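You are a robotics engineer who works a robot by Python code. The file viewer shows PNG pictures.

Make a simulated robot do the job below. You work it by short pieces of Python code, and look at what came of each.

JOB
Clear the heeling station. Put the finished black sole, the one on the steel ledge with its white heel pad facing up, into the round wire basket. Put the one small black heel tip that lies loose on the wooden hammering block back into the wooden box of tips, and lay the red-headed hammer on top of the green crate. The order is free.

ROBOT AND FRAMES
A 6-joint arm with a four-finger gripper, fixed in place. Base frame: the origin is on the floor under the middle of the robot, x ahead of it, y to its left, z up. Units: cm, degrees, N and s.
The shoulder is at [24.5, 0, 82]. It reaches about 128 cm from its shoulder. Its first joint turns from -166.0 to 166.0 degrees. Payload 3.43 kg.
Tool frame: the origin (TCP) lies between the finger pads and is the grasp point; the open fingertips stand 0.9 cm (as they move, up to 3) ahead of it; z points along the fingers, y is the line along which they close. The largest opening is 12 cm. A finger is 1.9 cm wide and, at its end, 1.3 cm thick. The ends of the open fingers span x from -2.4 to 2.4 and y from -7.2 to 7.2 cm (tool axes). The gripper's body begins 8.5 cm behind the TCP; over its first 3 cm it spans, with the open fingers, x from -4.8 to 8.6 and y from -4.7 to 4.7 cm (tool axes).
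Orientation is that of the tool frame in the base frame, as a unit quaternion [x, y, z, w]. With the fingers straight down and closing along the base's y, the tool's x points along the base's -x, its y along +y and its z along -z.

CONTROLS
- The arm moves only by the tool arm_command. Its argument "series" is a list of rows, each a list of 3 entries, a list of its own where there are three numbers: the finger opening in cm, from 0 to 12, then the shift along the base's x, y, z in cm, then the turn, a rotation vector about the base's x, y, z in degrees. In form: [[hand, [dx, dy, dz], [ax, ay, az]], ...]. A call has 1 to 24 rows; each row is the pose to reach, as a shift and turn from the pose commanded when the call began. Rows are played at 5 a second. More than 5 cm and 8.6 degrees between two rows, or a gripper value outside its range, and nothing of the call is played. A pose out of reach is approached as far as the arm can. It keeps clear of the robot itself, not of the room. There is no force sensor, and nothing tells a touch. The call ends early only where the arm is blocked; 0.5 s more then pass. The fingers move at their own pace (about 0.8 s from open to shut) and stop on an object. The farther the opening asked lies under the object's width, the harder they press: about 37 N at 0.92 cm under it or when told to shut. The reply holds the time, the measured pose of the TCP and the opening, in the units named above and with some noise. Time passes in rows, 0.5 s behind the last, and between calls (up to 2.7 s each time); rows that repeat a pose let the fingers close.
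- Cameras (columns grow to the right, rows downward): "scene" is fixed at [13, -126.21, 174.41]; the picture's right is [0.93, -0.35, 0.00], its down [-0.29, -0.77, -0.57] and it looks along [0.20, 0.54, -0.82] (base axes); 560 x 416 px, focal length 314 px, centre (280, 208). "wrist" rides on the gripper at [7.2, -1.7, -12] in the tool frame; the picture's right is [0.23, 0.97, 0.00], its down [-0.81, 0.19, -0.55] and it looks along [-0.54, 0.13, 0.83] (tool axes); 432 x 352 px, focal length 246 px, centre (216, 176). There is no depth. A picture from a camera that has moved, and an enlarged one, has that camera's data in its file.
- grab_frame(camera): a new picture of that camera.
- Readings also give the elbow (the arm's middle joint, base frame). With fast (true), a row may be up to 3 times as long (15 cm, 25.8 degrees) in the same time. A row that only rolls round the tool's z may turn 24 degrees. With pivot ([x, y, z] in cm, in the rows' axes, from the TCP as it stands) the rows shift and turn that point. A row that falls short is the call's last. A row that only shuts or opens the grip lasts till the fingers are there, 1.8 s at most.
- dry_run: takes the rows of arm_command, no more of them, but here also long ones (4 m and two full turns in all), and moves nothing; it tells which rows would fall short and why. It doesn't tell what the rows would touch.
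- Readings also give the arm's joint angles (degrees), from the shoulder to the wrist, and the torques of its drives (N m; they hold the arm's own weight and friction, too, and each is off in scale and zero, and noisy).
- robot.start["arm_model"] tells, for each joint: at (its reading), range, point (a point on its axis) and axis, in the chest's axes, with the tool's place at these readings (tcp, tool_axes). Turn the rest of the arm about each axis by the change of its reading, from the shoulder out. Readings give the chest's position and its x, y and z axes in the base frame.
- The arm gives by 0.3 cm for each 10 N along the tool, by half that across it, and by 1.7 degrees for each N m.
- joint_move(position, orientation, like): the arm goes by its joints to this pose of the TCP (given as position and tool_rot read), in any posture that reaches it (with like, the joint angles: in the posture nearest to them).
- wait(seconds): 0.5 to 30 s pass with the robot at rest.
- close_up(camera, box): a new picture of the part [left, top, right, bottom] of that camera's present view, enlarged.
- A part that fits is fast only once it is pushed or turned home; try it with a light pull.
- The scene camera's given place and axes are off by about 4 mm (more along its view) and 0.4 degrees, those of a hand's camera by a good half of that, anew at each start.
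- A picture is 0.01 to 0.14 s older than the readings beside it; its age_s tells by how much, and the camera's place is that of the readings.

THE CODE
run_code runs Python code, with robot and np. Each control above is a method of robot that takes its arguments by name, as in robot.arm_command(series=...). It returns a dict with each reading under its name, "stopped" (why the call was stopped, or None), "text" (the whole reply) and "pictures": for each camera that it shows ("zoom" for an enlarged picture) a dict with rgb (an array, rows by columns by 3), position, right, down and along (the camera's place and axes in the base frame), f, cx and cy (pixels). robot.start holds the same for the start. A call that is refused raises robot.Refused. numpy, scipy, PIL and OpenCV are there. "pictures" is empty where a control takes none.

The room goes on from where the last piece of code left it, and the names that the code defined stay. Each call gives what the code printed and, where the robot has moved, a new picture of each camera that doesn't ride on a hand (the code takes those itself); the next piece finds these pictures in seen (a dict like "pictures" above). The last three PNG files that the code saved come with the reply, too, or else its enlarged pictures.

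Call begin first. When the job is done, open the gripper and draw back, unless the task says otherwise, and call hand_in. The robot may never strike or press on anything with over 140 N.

Request:
begin()

```text
The code runs in /workdir/runs/start0.
time: 0.0
position: [51.86, -29.73, 108.81]
tool_rot: [0.0, 1.0, 0.0, 0.0]
width: 11.94
joint angles: [49.4, -17.3, 0.0, 84.5, 0.6, 89.4, -49.4]
joint torques: [-0.22, -10.27, -1.43, -17.03, -0.26, 0.1, -0.2]
elbow: [15.01, 11.41, 129.62]
chest position: [25.72, 0.01, 81.63]
chest axes: [[0.9999, 0.0, -0.0132], [0.0, 1.0, 0.0], [0.0132, 0.0, 0.9999]]
at 0 s; pictures: scene
```

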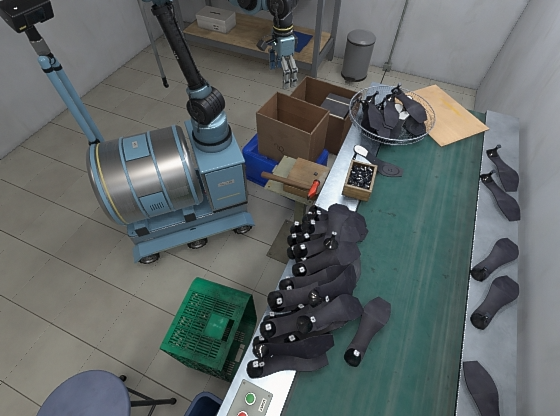

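```python
print(robot.start.keys())
print(robot.start['text'])
print(robot.start['arm_model'])
from PIL import Image
def save(p,name,scale=1):
    im=Image.fromarray(np.asarray(p['rgb']).astype(np.uint8))
    if scale!=1: im=im.resize((int(im.width*scale),int(im.height*scale)),Image.LANCZOS)
    im.save(name)
r=robot.close_up(camera='scene',box=[250,120,410,240]); z1=r['pictures']['zoom']; save(z1,'z1.png')
print({k:v for k,v in z1.items() if k!='rgb'}, z1['rgb'].shape)
r=robot.grab_frame(camera='wrist'); w=r['pictures']['wrist']; save(w,'w.png',2)
print({k:v for k,v in w.items() if k!='rgb'})
r=robot.grab_frame(camera='scene'); s0=r['pictures']['scene']; save(s0,'s.png',2)
print({k:v for k,v in s0.items() if k!='rgb'})
```

```text
dict_keys(['stopped', 'text', 'time', 'position', 'tool_rot', 'width', 'joint angles', 'joint torques', 'elbow', 'chest position', 'chest axes', 'pictures', 'arm_model'])
time: 0.0
position: [51.86, -29.73, 108.81]
tool_rot: [0.0, 1.0, 0.0, 0.0]
width: 11.94
joint angles: [49.4, -17.3, 0.0, 84.5, 0.6, 89.4, -49.4]
joint torques: [-0.22, -10.27, -1.43, -17.03, -0.26, 0.1, -0.2]
elbow: [15.01, 11.41, 129.62]
chest position: [25.72, 0.01, 81.63]
chest axes: [[0.9999, 0.0, -0.0132], [0.0, 1.0, 0.0], [0.0132, 0.0, 0.9999]]
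{'at': [49.39, -17.34, 0.0, 84.51, 0.62, 89.41, -49.42], 'range': [[-164.0, 164.0], [-52.0, 84.0], [0.0, 0.0], [28.0, 167.0], [-164.0, 164.0], [-115.0, 115.0], [-172.0, 172.0]], 'point': [[-0.88, 0.0, -15.66], [-1.09, 0.0, 0.34], [-4.18, 3.38, 14.57], [-11.38, 11.28, 47.76], [17.18, -22.11, 52.37], [23.69, -29.7, 52.45], [23.87, -29.71, 45.96]], 'axis': [[0.0132, 0.0, -0.9999], [0.0, 0.0, 0.0], [0.0, 0.0, 0.0], [0.0, 0.0, 0.0], [0.6508, -0.7592, 0.0086], [0.7589, 0.6508, 0.0208], [0.0281, -0.0009, -0.9996]], 'slides': [False, False, False, False, False, False, False], 'tcp': [24.37, -29.72, 28.16], 'tool_axes': [[-0.9996, -0.0005, -0.0281], [-0.0005, 1.0, -0.0009], [0.0281, -0.0009, -0.9996]]}
{'position': array([  13.  , -126.21,  174.41]), 'right': array([ 0.9349, -0.3549,  0.    ]), 'down': array([-0.2909, -0.7662, -0.5729]), 'along': array([ 0.2034,  0.5356, -0.8196]), 'f': 1088.7, 'cx': 106.7, 'cy': 305.1, 'age_s': 0.088} (416, 560, 3)
{'position': array([ 44.41, -31.46, 120.89]), 'right': array([-2.319e-01,  9.727e-01,  1.000e-04]), 'down': array([0.8099, 0.193 , 0.5539]), 'along': array([ 0.5388,  0.1285, -0.8326]), 'f': 246.5, 'cx': 216.0, 'cy': 176.0, 'age_s': 0.051}
{'position': array([  13.  , -126.21,  174.41]), 'right': array([ 0.9349, -0.3549,  0.    ]), 'down': array([-0.2909, -0.7662, -0.5729]), 'along': array([ 0.2034,  0.5356, -0.8196]), 'f': 314.0, 'cx': 280.0, 'cy': 208.0, 'age_s': 0.088}
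at 0 s; pictures: z1.png, w.png, s.png
```

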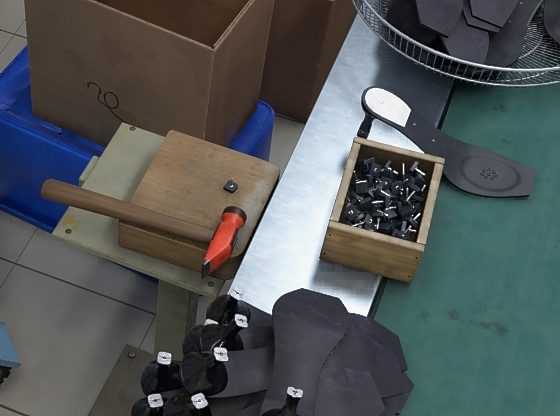

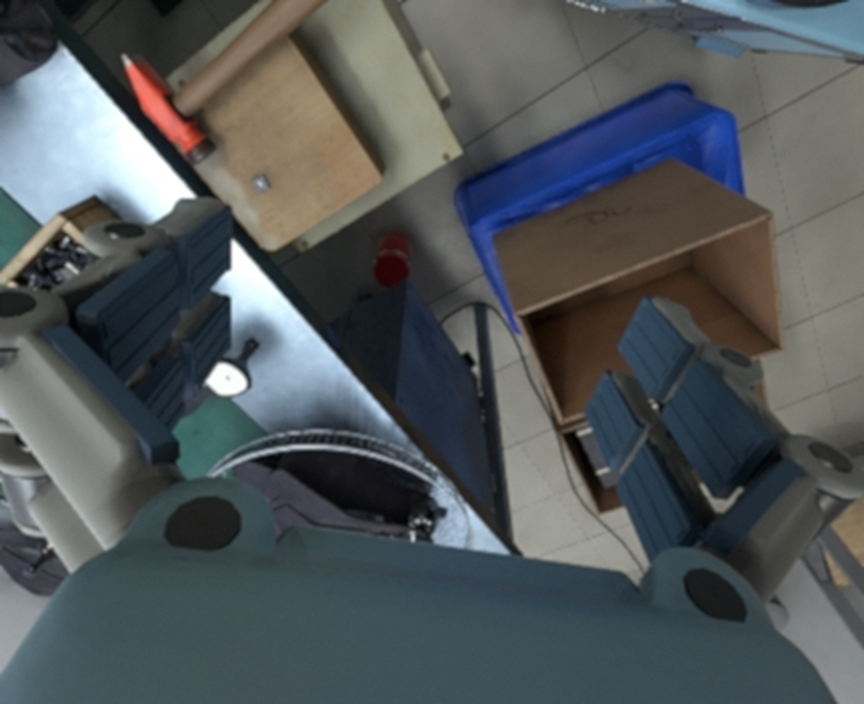

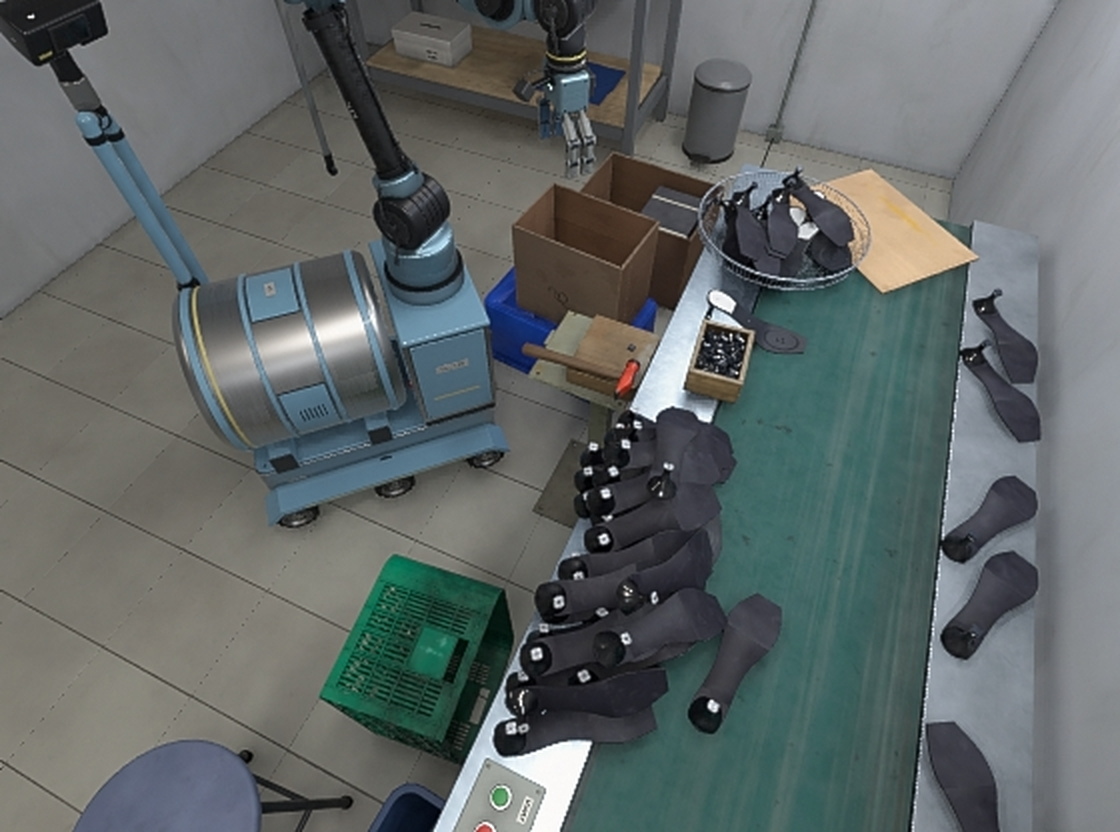

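```python
from scipy.spatial.transform import Rotation as Rot
import cv2
def ray(p,u,v):
    d=np.array(p['along'])+np.array(p['right'])*(u-p['cx'])/p['f']+np.array(p['down'])*(v-p['cy'])/p['f']
    return np.array(p['position'],float), d/np.linalg.norm(d)
def atz(p,u,v,z):
    o,d=ray(p,u,v); return o+d*(z-o[2])/d[2]
def tri(*obs):
    A=np.zeros((3,3));b=np.zeros(3);rs=[]
    for p,u,v in obs:
        o,d=ray(p,u,v);M=np.eye(3)-np.outer(d,d);A+=M;b+=M@o;rs.append((o,M))
    x=np.linalg.solve(A,b)
    return np.round(x,2),[round(float(np.linalg.norm(M@(x-o))),2) for o,M in rs]
def proj(p,X):
    d=np.array(X,float)-np.array(p['position']);z=d@p['along']
    return np.array([p['cx']+p['f']*(d@p['right'])/z,p['cy']+p['f']*(d@p['down'])/z])
print('tip',tri((z1,230,186),(w,131,92)))
print('ham face',tri((z1,234,213),(w,100,76)))
print('ham peen',tri((z1,205,275),(w,62,28)))
print('white pad',tri((z1,386,104),(w,114,189)))
print('heel bottom',tri((z1,363,135),(w,126,172)))
print('block corner',tri((z1,169,130),(w,191,88)))
print('block corner2',tri((z1,279,168),(w,136,125)))
print('plate corner',tri((z1,122,123),(w,231,76)))
print('box corner',tri((z1,355,139),(w,47,98)))
r=robot.close_up(camera='scene',box=[340,70,450,190]); z2=r['pictures']['zoom']; save(z2,'z2.png',2)
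r=robot.close_up(camera='scene',box=[150,265,280,390]); z3=r['pictures']['zoom']; save(z3,'z3.png',2)
r=robot.close_up(camera='scene',box=[255,145,345,210]); z4=r['pictures']['zoom']; save(z4,'z4.png',2)
```

```text
tip (array([ 61.27, -45.26,  68.75]), [0.61, 0.61])
ham face (array([ 59.08, -50.78,  70.43]), [0.55, 0.55])
ham peen (array([ 52.44, -57.6 ,  69.31]), [0.72, 0.72])
white pad (array([ 81.26, -45.91,  76.8 ]), [0.25, 0.25])
heel bottom (array([ 79.96, -45.02,  71.05]), [0.48, 0.48])
block corner (array([ 57.71, -33.35,  68.66]), [0.53, 0.53])
block corner2 (array([ 68.8 , -44.07,  67.99]), [0.5, 0.5])
plate corner (array([ 54.33, -25.39,  63.58]), [0.71, 0.71])
box corner (array([ 65.66, -55.75,  82.87]), [4.25, 4.25])
at 0 s; pictures: z2.png, z3.png, z4.png
```

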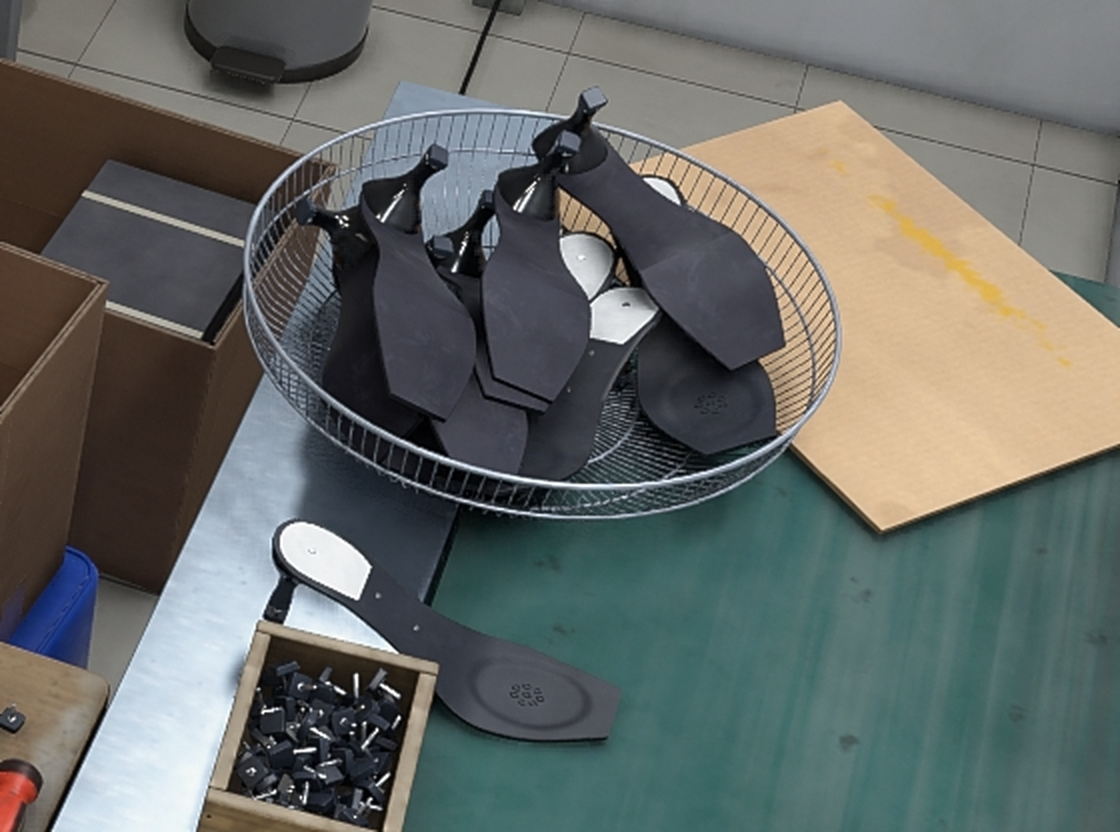

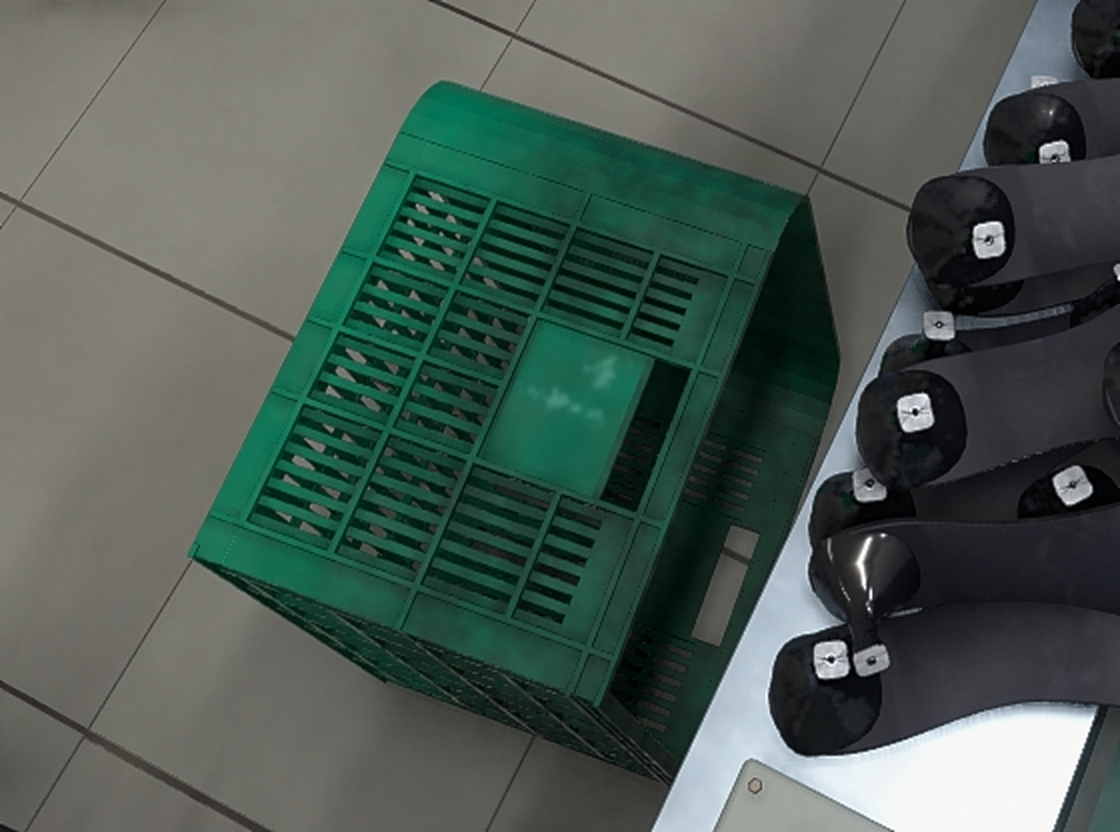

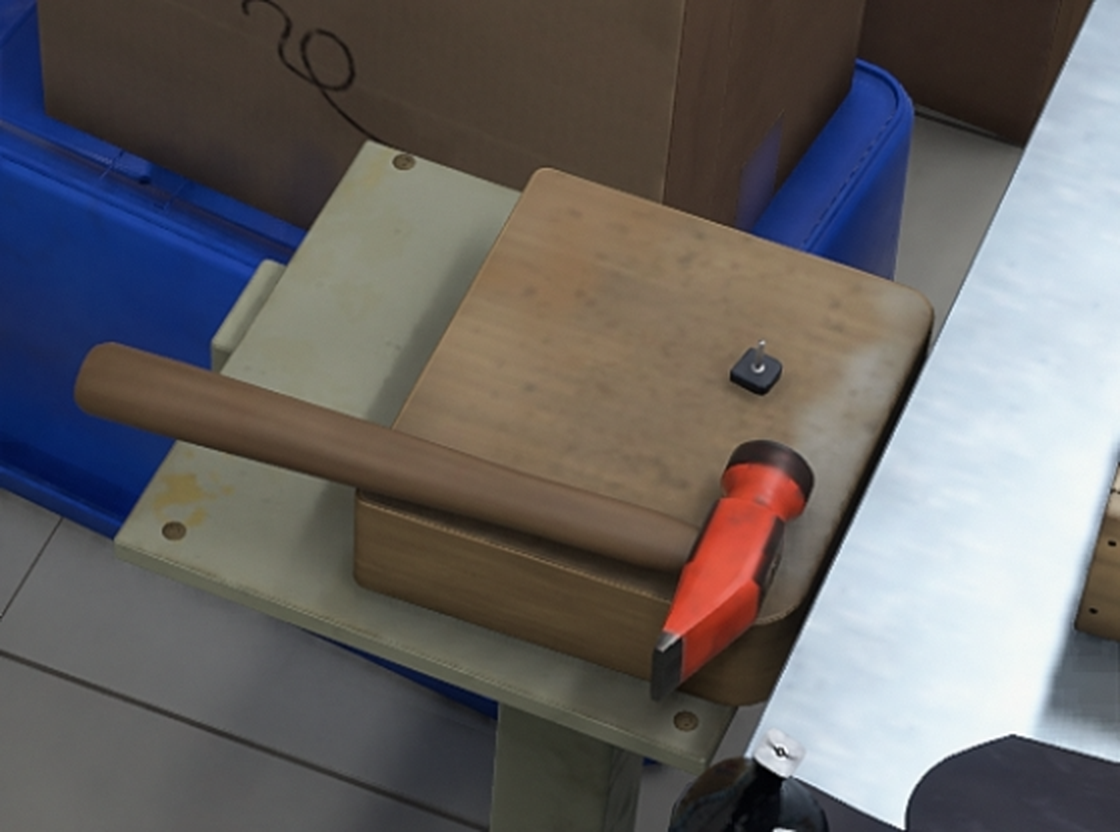

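```python
cmdP=np.array([51.86,-29.73,108.81]); cmdR=Rot.from_quat([0,1,0,0]); cmdW=12.0
R0=Rot.from_quat([0,1,0,0])
def Rz(a): return Rot.from_euler('z',a,degrees=True)
def ori(yaw,tilt=0,roll=0):
    # yaw about base z; tilt about tool y ; roll about tool x
    return Rz(yaw)*R0*Rot.from_euler('y',tilt,degrees=True)*Rot.from_euler('x',roll,degrees=True)
last=None
def show(r):
    print('t',r['time'],'pos',r['position'],'w',r['width'],'stopped',r['stopped'],'q',r['joint angles'],'tq',r['joint torques'])
def mkrows(P,R,W,step=4.0,astep=7.0):
    dP=np.array(P,float)-cmdP; rv=(R*cmdR.inv()).as_rotvec(degrees=True)
    n=max(1,int(np.ceil(max(np.linalg.norm(dP)/step,np.linalg.norm(rv)/astep)-1e-9)))
    return [[float(W),(dP*k/n).tolist(),(rv*k/n).tolist()] for k in range(1,n+1)]
def move(P=None,R=None,W=None,step=4.0,astep=7.0,hold=0,quiet=False):
    global cmdP,cmdR,cmdW,last
    P=cmdP.copy() if P is None else np.array(P,float); R=cmdR if R is None else R; W=cmdW if W is None else W
    while True:
        rows=mkrows(P,R,W,step,astep)
        more=len(rows)>24-hold
        if more: rows=rows[:24-hold]
        else: rows+= [rows[-1]]*hold
        r=robot.arm_command(series=rows); last=r
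        cmdP=cmdP+np.array(rows[-1][1]); cmdR=Rot.from_rotvec(rows[-1][2],degrees=True)*cmdR; cmdW=W
        if r['stopped'] or np.linalg.norm(np.array(r['position'])-cmdP)>1.5:
            print('!!!',r['text']); 
            cmdP=np.array(r['position']); cmdR=Rot.from_quat(r['tool_rot'])
            return r
        if not more: break
    if not quiet: show(r)
    return r
def dry(P,R):
    dP=np.array(P,float)-cmdP; rv=(R*cmdR.inv()).as_rotvec(degrees=True)
    r=robot.dry_run(series=[[cmdW,dP.tolist(),rv.tolist()]]); print(r['text'])
def wr(name=None,scale=2):
    p=robot.grab_frame(camera='wrist')['pictures']['wrist']
    if name: save(p,name,scale)
    return p
def zoom(cam,box,name=None,scale=2):
    p=robot.close_up(camera=cam,box=box)['pictures']['zoom']
    if name: save(p,name,scale)
    return p
print('ledge edge',atz(z4,1095/2,0,70),atz(z4,750/2,740/2,70))
print('handle end',atz(z4,90/2,380/2,70),'handle head',atz(z4,700/2,548/2,70))
print('crate',[atz(z3,u/2,v/2,45) for u,v in [(420,100),(790,220),(597,705),(192,555)]])
print('crate floor',atz(z3,385/2,682/2,0),atz(z3,838/2,365/2,0))
print('basket',[atz(z2,u/2,v/2,82) for u,v in [(245,265),(842,340),(470,110),(600,487)]])
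move([52,-46,100],ori(0))
w1=wr('w1.png')
```

```text
ledge edge [ 79.8564314  -34.06281413  70.        ] [ 53.21118758 -61.01859009  70.        ]
handle end [ 37.9671734  -38.52159589  70.        ] handle head [ 54.96675429 -53.05314422  70.        ]
crate [array([ -3.25193196, -64.0099976 ,  45.        ]), array([ 16.86183342, -80.13809104,  45.        ]), array([  -1.42191258, -102.42537827,   45.        ]), array([-21.25411611, -86.62881946,  45.        ])]
crate floor [-20.93669401 -86.99534174   0.        ] [ 18.22230128 -76.97309497   0.        ]
basket [array([ 85.89701855, -24.6936254 ,  82.        ]), array([118.33684303, -45.13170631,  82.        ]), array([109.04393409, -14.98952819,  82.        ]), array([ 96.07932981, -51.26828836,  82.        ])]
t 2.1 pos [52.2, -46.03, 100.15] w 11.94 stopped None q [60.5, -1.0, 0.0, 98.7, 0.7, 89.6, -60.6] tq [0.22, -20.17, -1.31, -17.15, -0.12, 0.0, -0.25]
at 2 s; pictures: scene, w1.png
```

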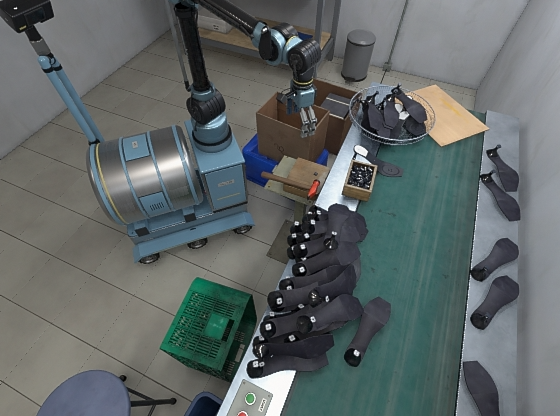

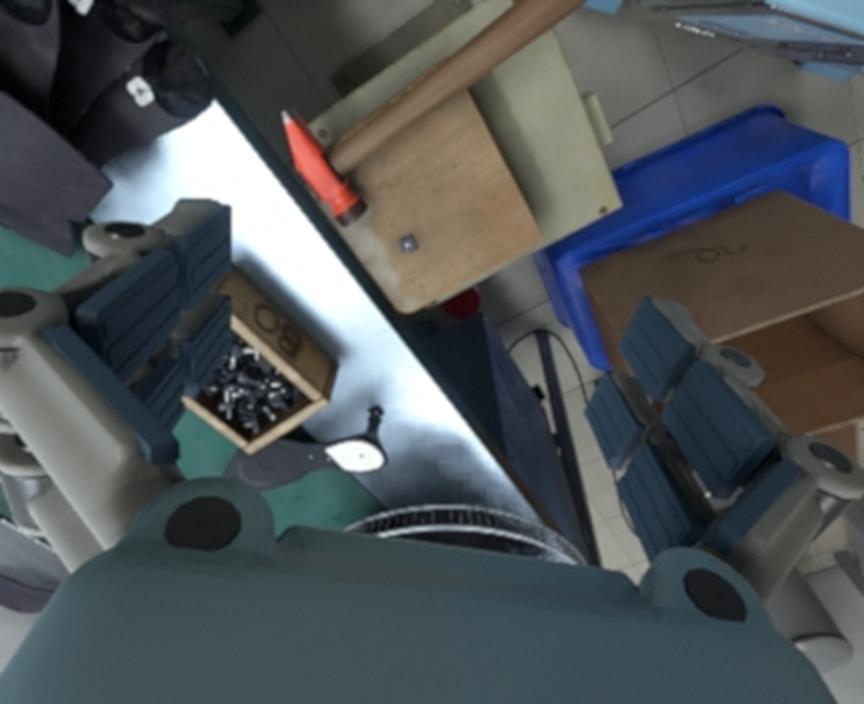

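```python
a1=zoom('wrist',[130,30,300,170],'a1.png')
a2=zoom('wrist',[80,120,230,260],'a2.png')
move([66,-46,96],ori(0))
w2=wr('w2.png')
```

```text
t 3.4 pos [65.94, -45.85, 95.88] w 11.94 stopped None q [49.0, 8.9, 0.0, 103.2, 0.4, 89.6, -49.0] tq [0.49, -26.29, -1.21, -17.31, -0.31, 0.12, -0.23]
at 3 s; pictures: scene, a1.png, a2.png, w2.png
```

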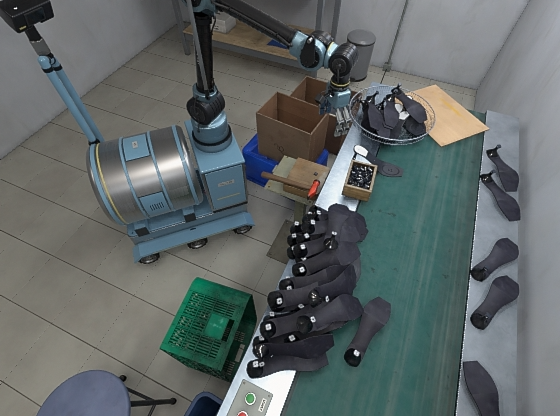

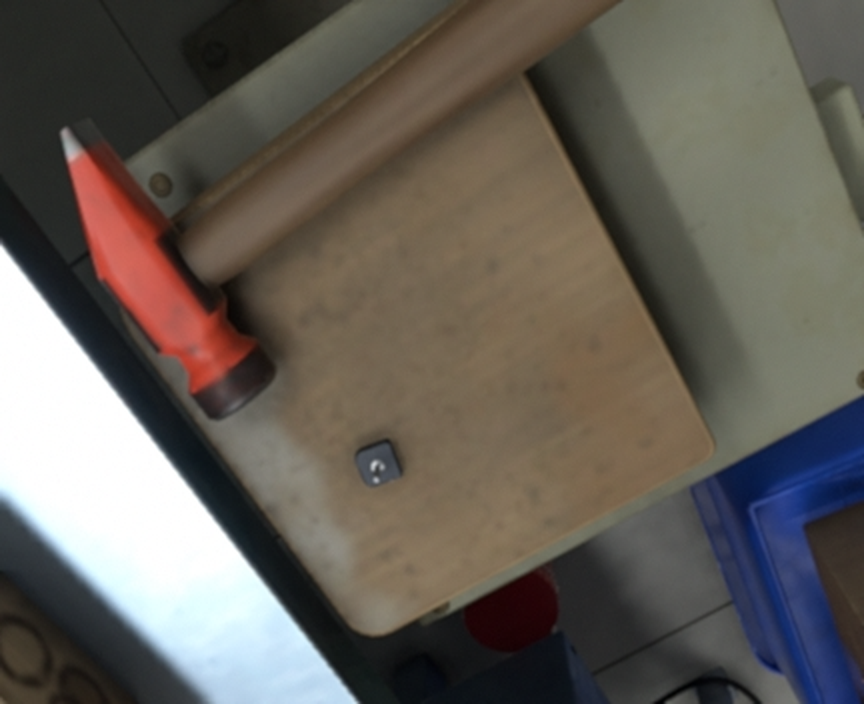

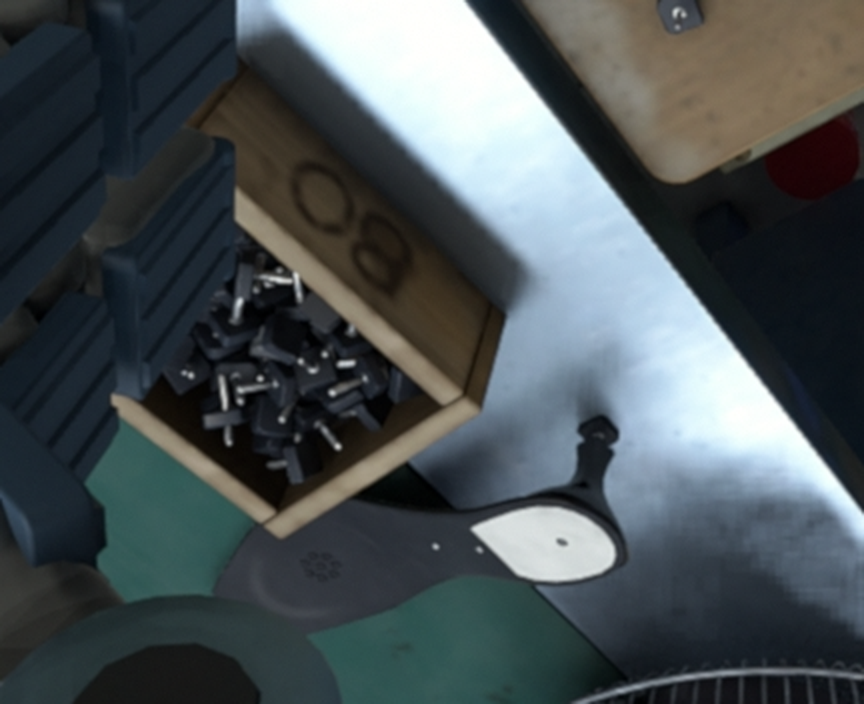

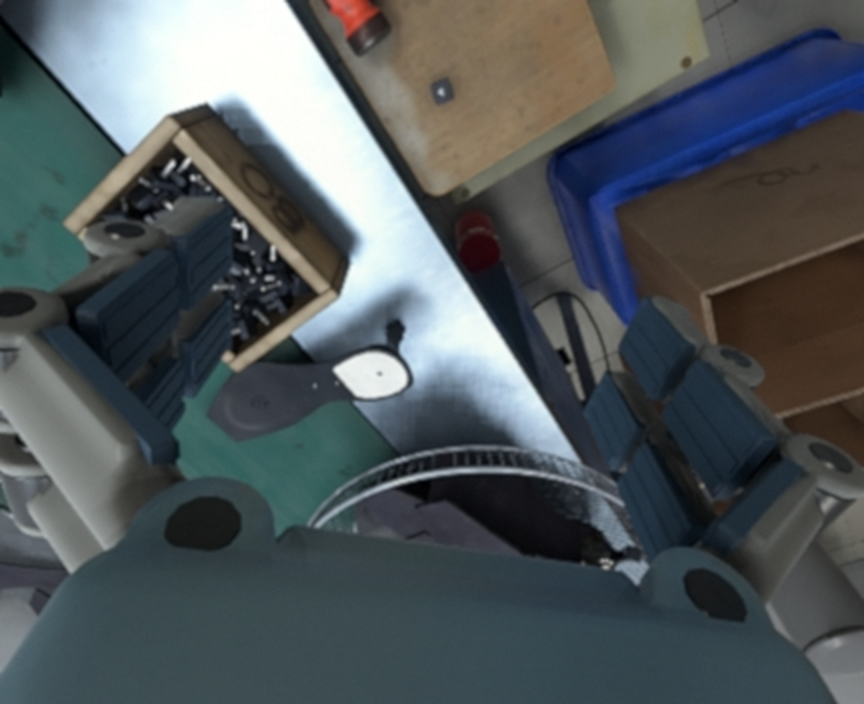

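```python
b1=zoom('wrist',[150,0,270,100],'b1.png')
b2=zoom('wrist',[90,120,230,240],'b2.png')
move([78,-52,96],ori(0))
w3=wr('w3.png')
```

```text
t 4.7 pos [77.84, -52.12, 96.02] w 11.94 stopped None q [45.1, 23.3, 0.0, 98.3, 0.5, 89.6, -45.1] tq [0.62, -35.73, -1.28, -16.8, -0.24, 0.16, -0.24]
at 5 s; pictures: scene, b1.png, b2.png, w3.png
```

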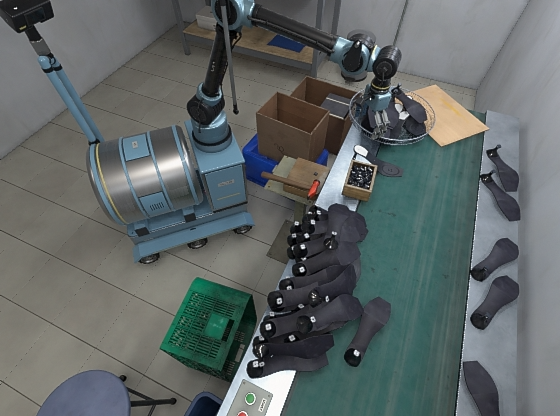

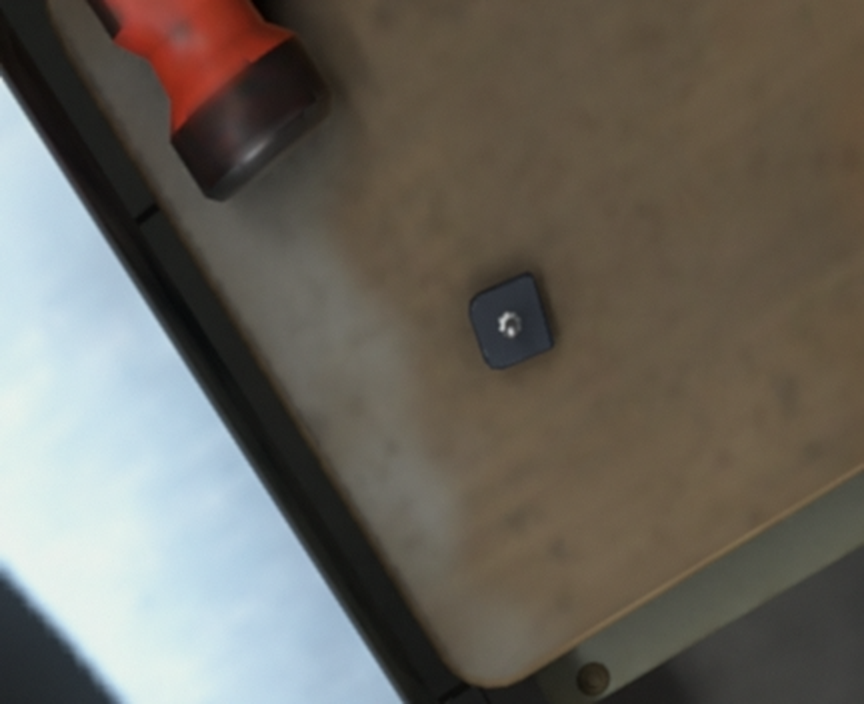

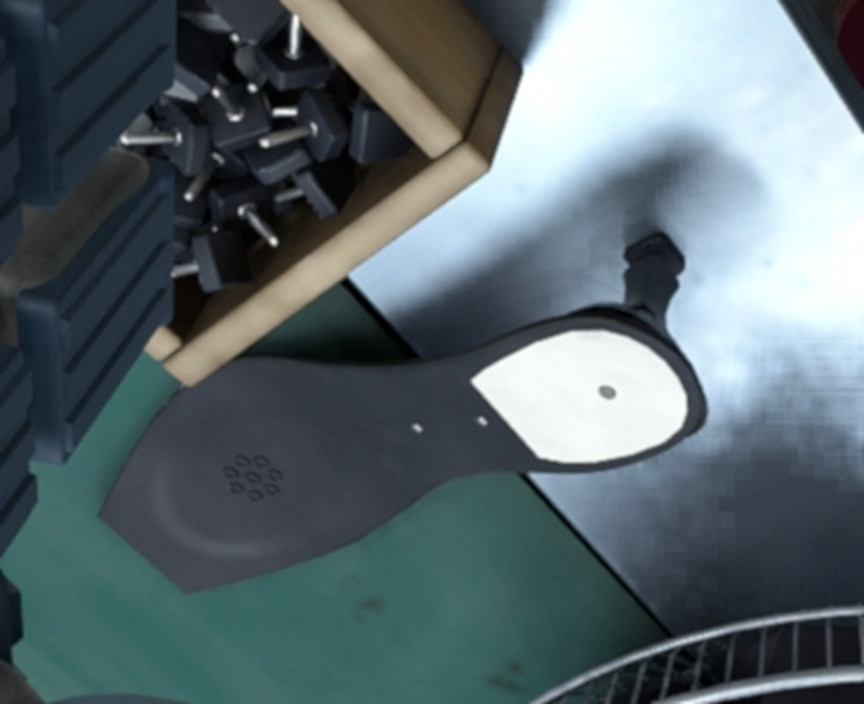

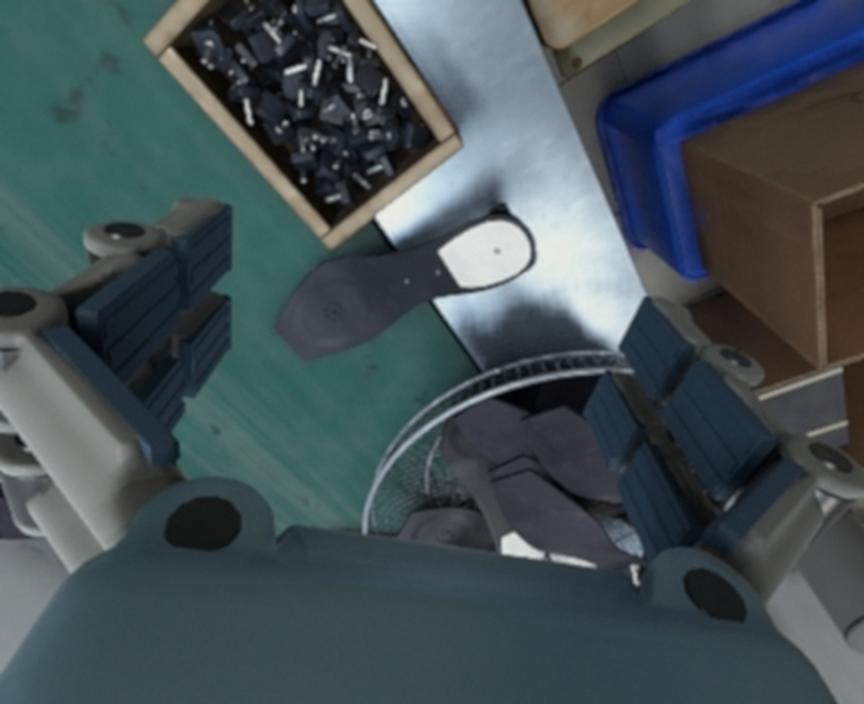

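```python
c2=zoom('wrist',[130,80,280,200],'c2.png')
def T(*obs): return tri(*[(p,u/2,v/2) for p,u,v in obs])
print('tip', T((a1,378,466),(b1,510,324)), T((a1,378,466),(b1,510,324),(z4,757,368)))
print('pad screw', T((a2,561,542),(b2,607,392),(w3,497,251)), T((a2,561,542),(b2,607,392),(w3,497,251),(z2,312,551)))
print('n1', T((a2,479,549),(b2,482,421),(w3,438,272)), T((a2,479,549),(b2,482,421),(w3,438,272),(z2,378,595)))
print('n2', T((a2,436,546),(b2,417,428),(w3,407,281)), T((a2,436,546),(b2,417,428),(w3,407,281),(z2,416,628)))
print('flower', T((a2,321,566),(b2,254,477),(w3,333,311)), T((a2,321,566),(b2,254,477),(w3,333,311),(z2,527,694)))
print('toe1', T((b2,99,515),(w3,276,326),(z2,606,739)))
print('toe2', T((b2,188,593),(w3,307,359),(z2,622,689)))
print('padc1', T((a2,471,528),(b2,471,381),(w3,438,251),(z2,358,600)))
print('padc2', T((a2,517,575),(b2,540,458),(w3,460,288),(z2,371,566)))
print('box c1', T((a2,480,409),(b2,490,166),(w3,461,144),(z2,259,622)))
print('box c2', T((a2,279,536),(b2,188,386),(w3,331,250),(z2,438,663)))
print('box c3', T((w2,65,222),(w3,145,42),(z1,424*2,255*2)))
print('box c4', T((w2,165,118),(z1,329*2,222*2)))
print('box bottom c1', T((a2,504,314),(b2,521,69)))
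print('heel bottom', T((a2,598,430),(b2,654,252),(z2,276,615)))
print('block corner', T((a1,712,450),(w2,614,88),(z4,540,170)))
print('screw', T((a1,440,608),(b1,593,679)), T((a1,160,185),(z4,685,720)))
```

```text
tip (array([ 62.25, -45.91,  67.73]), [0.03, 0.03]) (array([ 61.51, -45.8 ,  68.98]), [0.27, 0.65, 0.9])
pad screw (array([ 82.1 , -46.31,  76.05]), [0.04, 0.05, 0.02]) (array([ 80.94, -46.32,  77.38]), [0.11, 0.11, 0.75, 0.78])
n1 (array([ 85.46, -49.62,  73.99]), [0.03, 0.04, 0.03]) (array([ 84.15, -49.54,  75.47]), [0.14, 0.1, 0.7, 0.65])
n2 (array([ 87.52, -51.63,  72.31]), [0.05, 0.03, 0.04]) (array([ 86.18, -51.48,  73.76]), [0.12, 0.11, 0.66, 0.64])
flower (array([ 93.32, -57.25,  69.36]), [0.06, 0.07, 0.09]) (array([ 91.67, -56.88,  71.05]), [0.13, 0.14, 0.63, 0.53])
toe1 (array([ 94.34, -61.7 ,  71.13]), [0.15, 0.47, 0.61])
toe2 (array([ 97.15, -58.72,  71.37]), [0.07, 0.36, 0.39])
padc1 (array([ 82.38, -49.96,  76.07]), [0.13, 0.11, 0.71, 0.7])
padc2 (array([ 84.56, -47.77,  76.18]), [0.16, 0.06, 0.81, 0.72])
box c1 (array([ 75.29, -50.23,  76.9 ]), [0.06, 0.18, 0.72, 0.85])
box c2 (array([ 83.42, -57.07,  77.23]), [0.21, 0.1, 0.7, 0.63])
box c3 (array([ 74.38, -68.47,  76.26]), [0.18, 0.6, 0.77])
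box c4 (array([ 65.68, -61.03,  77.45]), [0.58, 0.58])
box bottom c1 (array([ 76.2 , -50.42,  69.54]), [0.02, 0.02])
heel bottom (array([ 79.45, -45.66,  71.9 ]), [0.07, 0.35, 0.41])
block corner (array([ 58.42, -33.7 ,  68.04]), [0.36, 0.76, 1.1])
screw (array([ 70.07, -41.67,  62.79]), [0.05, 0.05]) (array([ 54.55, -55.47,  63.63]), [0.63, 0.63])
at 5 s; pictures: c2.png
```

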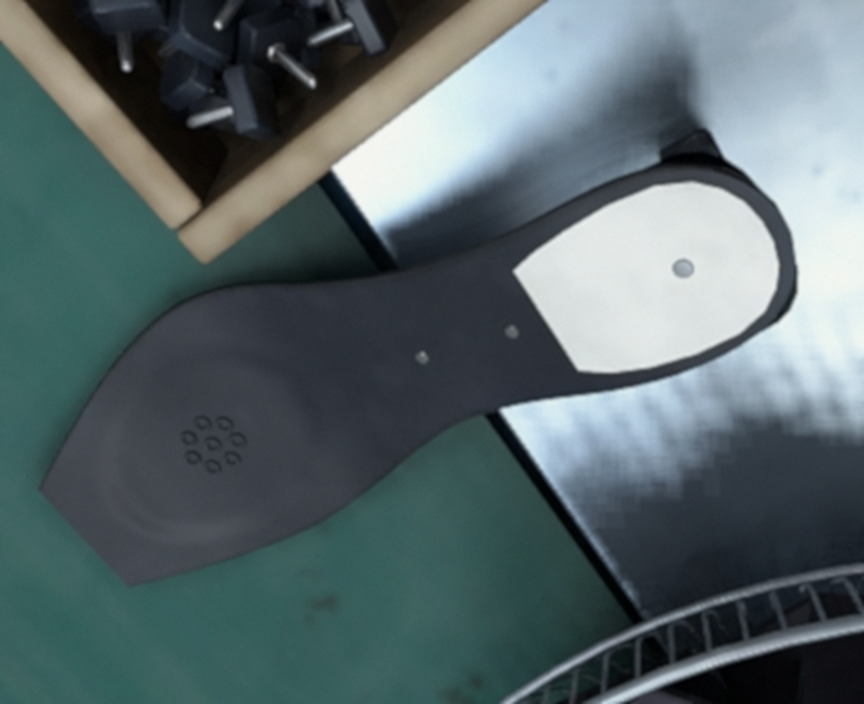

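```python
move([80,-46,100],ori(-45))
w4=wr('w4.png')
move([84,-42,104],ori(30))
w5=wr('w5.png')
```

```text
t 6.5 pos [79.74, -46.07, 100.02] w 11.94 stopped None q [40.6, 19.4, 0.0, 94.6, 0.1, 89.3, 4.7] tq [0.15, -32.84, -1.23, -17.16, -0.18, 0.16, -0.26]
t 9.2 pos [83.83, -41.96, 104.09] w 11.94 stopped None q [36.1, 20.2, 0.0, 89.1, 0.4, 89.4, -66.3] tq [0.41, -33.82, -1.34, -17.36, -0.2, 0.04, -0.19]
at 9 s; pictures: scene, w4.png, w5.png
```

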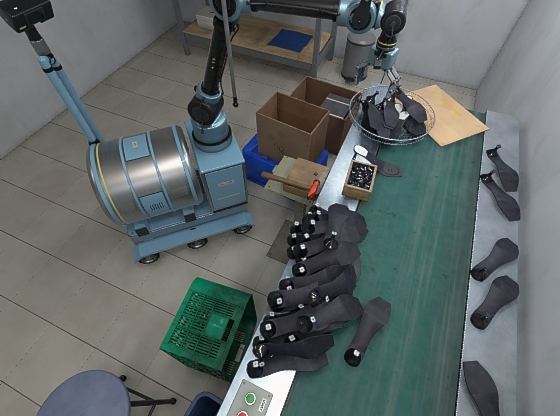

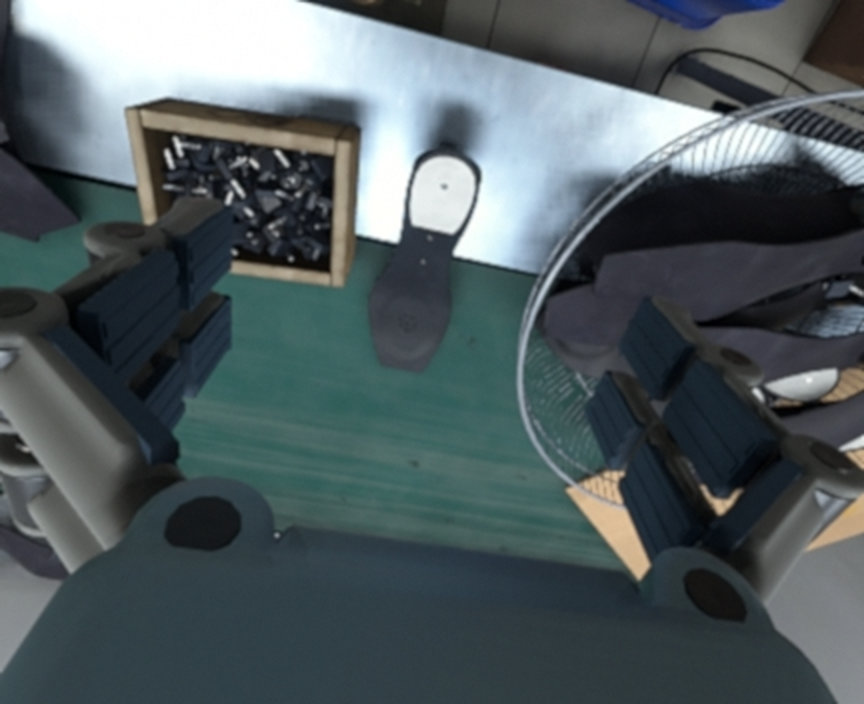

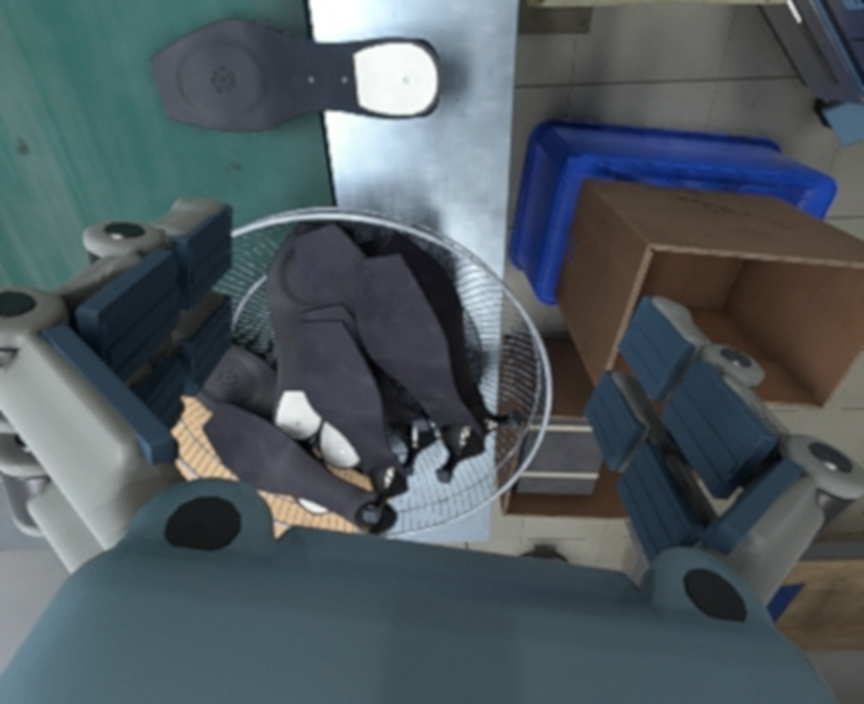

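```python
d1=zoom('wrist',[100,90,290,280],'d1.png')
move([97,-30,108],ori(10))
w6=wr('w6.png')
move([86,-58,102],ori(100))
w7=wr('w7.png')
```

```text
t 10.8 pos [96.76, -29.86, 108.07] w 11.94 stopped None q [22.9, 27.5, 0.0, 80.1, 0.1, 89.3, -32.8] tq [0.32, -37.75, -1.44, -16.92, -0.24, 0.06, -0.22]
t 14.0 pos [85.92, -57.94, 101.99] w 11.94 stopped None q [44.1, 36.1, 0.0, 83.3, 0.5, 89.6, -144.3] tq [-0.03, -42.24, -1.17, -17.21, -0.36, 0.1, -0.21]
at 14 s; pictures: scene, d1.png, w6.png, w7.png
```

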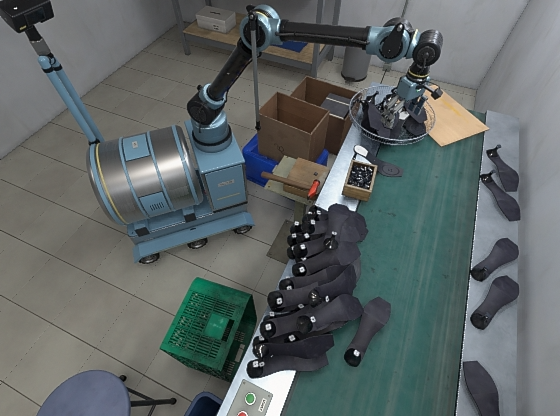

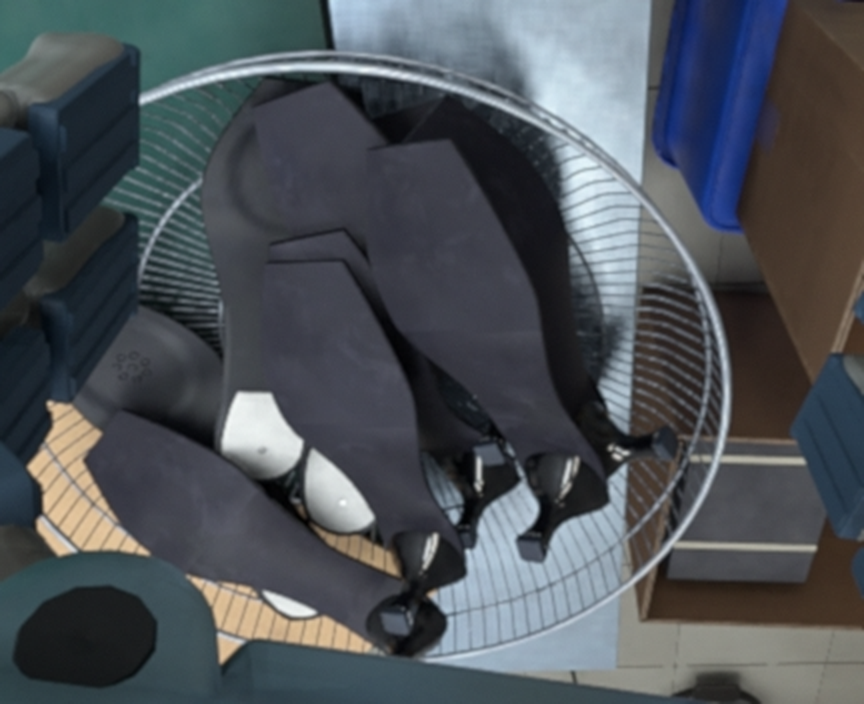

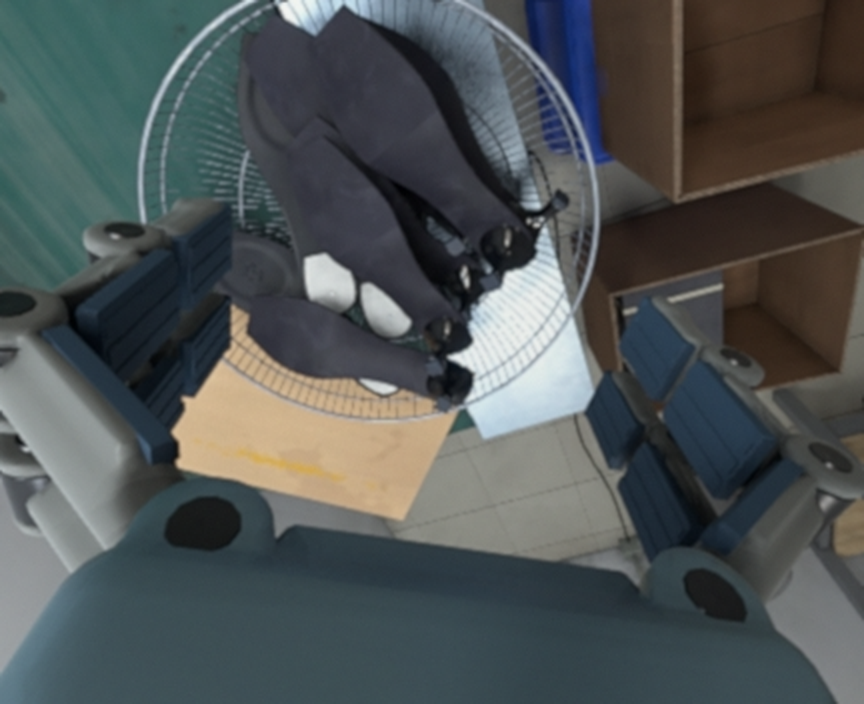

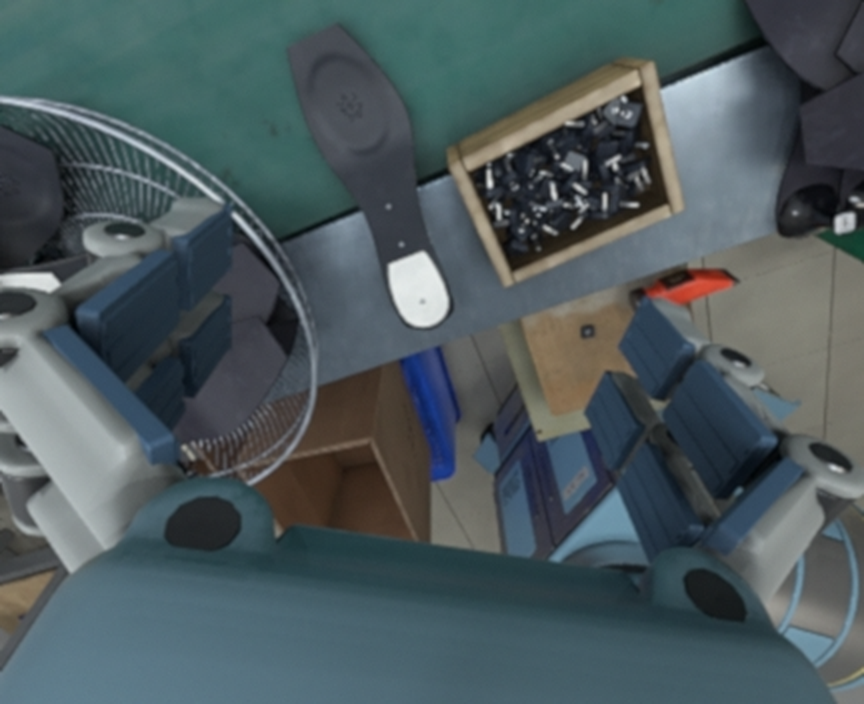

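```python
from scipy.optimize import least_squares
obs={
'tip':[(a1,378,466),(b1,510,324),(z4,757,368),(w7,588,331),(w,262,183)],
'pad':[(a2,561,542),(b2,607,392),(c2,683,268),(z2,312,551),(w4,444,186),(w5,406,79),(w7,423,301)],
'n1':[(a2,479,549),(b2,482,421),(c2,512,332),(z2,378,595),(w4,430,238),(w5,345,79),(w7,401,244)],
'n2':[(a2,436,546),(b2,417,428),(c2,422,357),(z2,416,628),(w4,423,261),(w5,311,79),(w7,388,207)],
'flower':[(a2,321,566),(b2,254,477),(c2,213,444),(z2,527,694),(w4,407,321),(w5,223,79),(w7,350,106)],
'toe1':[(b2,99,515),(c2,40,488),(z2,606,739),(w7,338,24),(w4,381,366)],
'toe2':[(b2,188,593),(c2,130,586),(z2,622,689),(w7,287,49),(w4,424,372)],
'padc1':[(a2,471,528),(b2,471,381),(c2,513,270),(z2,358,600),(w7,424,251)],
'padc2':[(a2,517,575),(b2,540,458),(c2,578,371),(z2,371,566),(w7,388,264)],
'bc1':[(a2,480,409),(b2,490,166),(w3,461,144),(z2,259,622),(w7,505,287),(w4,356,140)],
'bc2':[(a2,279,536),(b2,188,386),(c2,205,263),(z2,438,663),(w7,449,162),(w4,343,287)],
'bc3':[(w2,65,222),(w3,145,42),(z1,848,510),(w7,653,61)],
'bc4':[(w2,165,118),(z1,658,444),(w7,683,209),(w4,126,108)],
'scr2':[(a1,160,185),(z4,685,720),(w1,320,131)],
'scr3':[(w1,603,210),(w2,686,62),(z4,404,161),(w,447,155)],
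'ply':[(z2,838,101),(w6,403,519)],
'ledgec':[(z2,400,82),(w6,484,438)],
'bpad':[(z2,626,304),(d1,263,450),(w6,326,291)],
'btoe':[(z2,731,369),(d1,118,411)],
'btoe2':[(z2,447,420),(d1,368,151),(w6,312,38)],
'btoe3':[(z2,389,393),(d1,450,140),(w6,344,7)],
}
def is_scene(p): return abs(p['position'][2]-174.41)<0.6
def corr(p,c):
    M=np.array([p['right'],p['down'],p['along']]).T
    M2=M@Rot.from_rotvec(c[:3],degrees=True).as_matrix()
    q=dict(p); q['right'],q['down'],q['along']=M2.T; q['position']=np.array(p['position'])+M@c[3:6]
    return q
def BA(obs):
    names=list(obs); X0=np.array([T(*obs[n])[0] for n in names])
    views=[]
    for n in names:
        for p,u,v in obs[n]:
            if not is_scene(p) and not any(p is q for q in views): views.append(p)
    nv=len(views)
    def f(x):
        cw,cs=x[:6],x[6:12]; cv=x[12:12+6*nv].reshape(-1,6); X=x[12+6*nv:].reshape(-1,3); res=[]
        cc={id(p):corr(p,cw+cv[i]) for i,p in enumerate(views)}
        for n,Xi in zip(names,X):
            for p,u,v in obs[n]:
                if id(p) not in cc: cc[id(p)]=corr(p,cs)
                res+=list((proj(cc[id(p)],Xi)-np.array([u,v])/2)/0.8)
        res+=list(cw/np.array([.25]*3+[.25]*3))+list(cs/np.array([.4]*3+[.4,.4,.8]))+list((cv/np.array([.1]*3+[.08]*3)).ravel())
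        return np.array(res)
    s=least_squares(f,np.r_[np.zeros(12+6*nv),X0.ravel()],loss='soft_l1')
    X=s.x[12+6*nv:].reshape(-1,3)
    print('cw',s.x[:6].round(2),'cs',s.x[6:12].round(2),'rms',np.sqrt(np.mean(s.fun**2)).round(2))
    return s.x[:6],s.x[6:12],dict(zip(names,X.round(2)))
CW,CS,PT=BA(obs)
for k,v in PT.items(): print(k,v)
def C(p): return corr(p,CS if is_scene(p) else CW)
def TC(*o): return tri(*[(C(p),u/2,v/2) for p,u,v in o])
def AZ(p,u,v,z): return atz(C(p),u/2,v/2,z).round(2)
```

```text
cw [ 0.21 -0.03  0.09  0.03 -0.27 -0.15] cs [-0.36  0.42  0.04  0.03  0.16 -0.38] rms 4.68
tip [ 61.8  -45.99  67.43]
pad [ 81.62 -46.43  75.98]
n1 [ 85.04 -49.75  73.87]
n2 [ 87.1  -51.78  72.14]
flower [ 92.75 -57.34  69.33]
toe1 [ 95.34 -62.38  69.68]
toe2 [ 98.46 -59.31  69.65]
padc1 [ 83.13 -50.19  74.58]
padc2 [ 85.43 -47.89  74.58]
bc1 [ 75.69 -50.44  75.69]
bc2 [ 84.17 -57.57  75.79]
bc3 [ 74.54 -69.18  75.35]
bc4 [ 66.16 -61.76  76.21]
scr2 [ 54.95 -55.99  62.08]
scr3 [ 55.75 -27.12  61.94]
ply [150.92 -11.6   69.53]
ledgec [131.58  18.32  57.17]
bpad [113.26 -33.62  76.58]
btoe [117.5  -40.79  75.31]
btoe2 [ 94.06 -40.82  78.17]
btoe3 [ 90.73 -38.82  79.69]
at 14 s; pictures: none, as the robot has not moved
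```

```python
for n in obs: print(n,[tuple((proj(C(p),PT[n])*2-np.array([u,v])).round(0)) for p,u,v in obs[n]].__repr__().replace('np.float64',''))
```

```text
tip [((-0.0), (-2.0)), ((0.0), (-1.0)), ((0.0), (0.0)), ((-1.0), (1.0)), ((-2.0), (1.0))]
pad [((0.0), (-0.0)), ((-2.0), (0.0)), ((-1.0), (-4.0)), ((0.0), (-1.0)), ((1.0), (0.0)), ((1.0), (-0.0)), ((-1.0), (0.0))]
n1 [((-0.0), (0.0)), ((-2.0), (1.0)), ((0.0), (-4.0)), ((0.0), (0.0)), ((1.0), (-0.0)), ((-0.0), (0.0)), ((-0.0), (-0.0))]
n2 [((-1.0), (-0.0)), ((-1.0), (0.0)), ((1.0), (-3.0)), ((-0.0), (-0.0)), ((1.0), (1.0)), ((0.0), (-0.0)), ((-0.0), (-1.0))]
flower [((-0.0), (0.0)), ((-2.0), (0.0)), ((1.0), (-4.0)), ((-1.0), (1.0)), ((1.0), (2.0)), ((0.0), (1.0)), ((-0.0), (-0.0))]
toe1 [((-2.0), (-0.0)), ((1.0), (-4.0)), ((1.0), (-3.0)), ((-1.0), (-1.0)), ((0.0), (-1.0))]
toe2 [((-1.0), (1.0)), ((0.0), (-3.0)), ((-1.0), (0.0)), ((-1.0), (-2.0)), ((-2.0), (1.0))]
padc1 [((-1.0), (0.0)), ((-2.0), (0.0)), ((0.0), (-3.0)), ((-0.0), (0.0)), ((-1.0), (-0.0))]
padc2 [((1.0), (-0.0)), ((-2.0), (0.0)), ((1.0), (-3.0)), ((0.0), (0.0)), ((0.0), (-0.0))]
bc1 [((1.0), (-0.0)), ((-2.0), (0.0)), ((2.0), (1.0)), ((-0.0), (-1.0)), ((-1.0), (-1.0)), ((-6.0), (2.0))]
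bc2 [((1.0), (1.0)), ((-1.0), (0.0)), ((-1.0), (-4.0)), ((0.0), (1.0)), ((-0.0), (4.0)), ((0.0), (-0.0))]
bc3 [((0.0), (0.0)), ((1.0), (-1.0)), ((-1.0), (-1.0)), ((-4.0), (-2.0))]
bc4 [((2.0), (1.0)), ((1.0), (2.0)), ((-0.0), (3.0)), ((-2.0), (1.0))]
scr2 [((-1.0), (-2.0)), ((-0.0), (-0.0)), ((1.0), (2.0))]
scr3 [((-0.0), (0.0)), ((0.0), (1.0)), ((-1.0), (-0.0)), ((-1.0), (2.0))]
ply [((-0.0), (0.0)), ((1.0), (0.0))]
ledgec [((1.0), (0.0)), ((127.0), (-1.0))]
bpad [((-1.0), (-0.0)), ((-3.0), (-2.0)), ((5.0), (0.0))]
btoe [((1.0), (-0.0)), ((-0.0), (-2.0))]
btoe2 [((-2.0), (-1.0)), ((-0.0), (-3.0)), ((-4.0), (7.0))]
btoe3 [((2.0), (1.0)), ((-0.0), (-1.0)), ((2.0), (-1.0))]
at 14 s; pictures: none, as the robot has not moved
```

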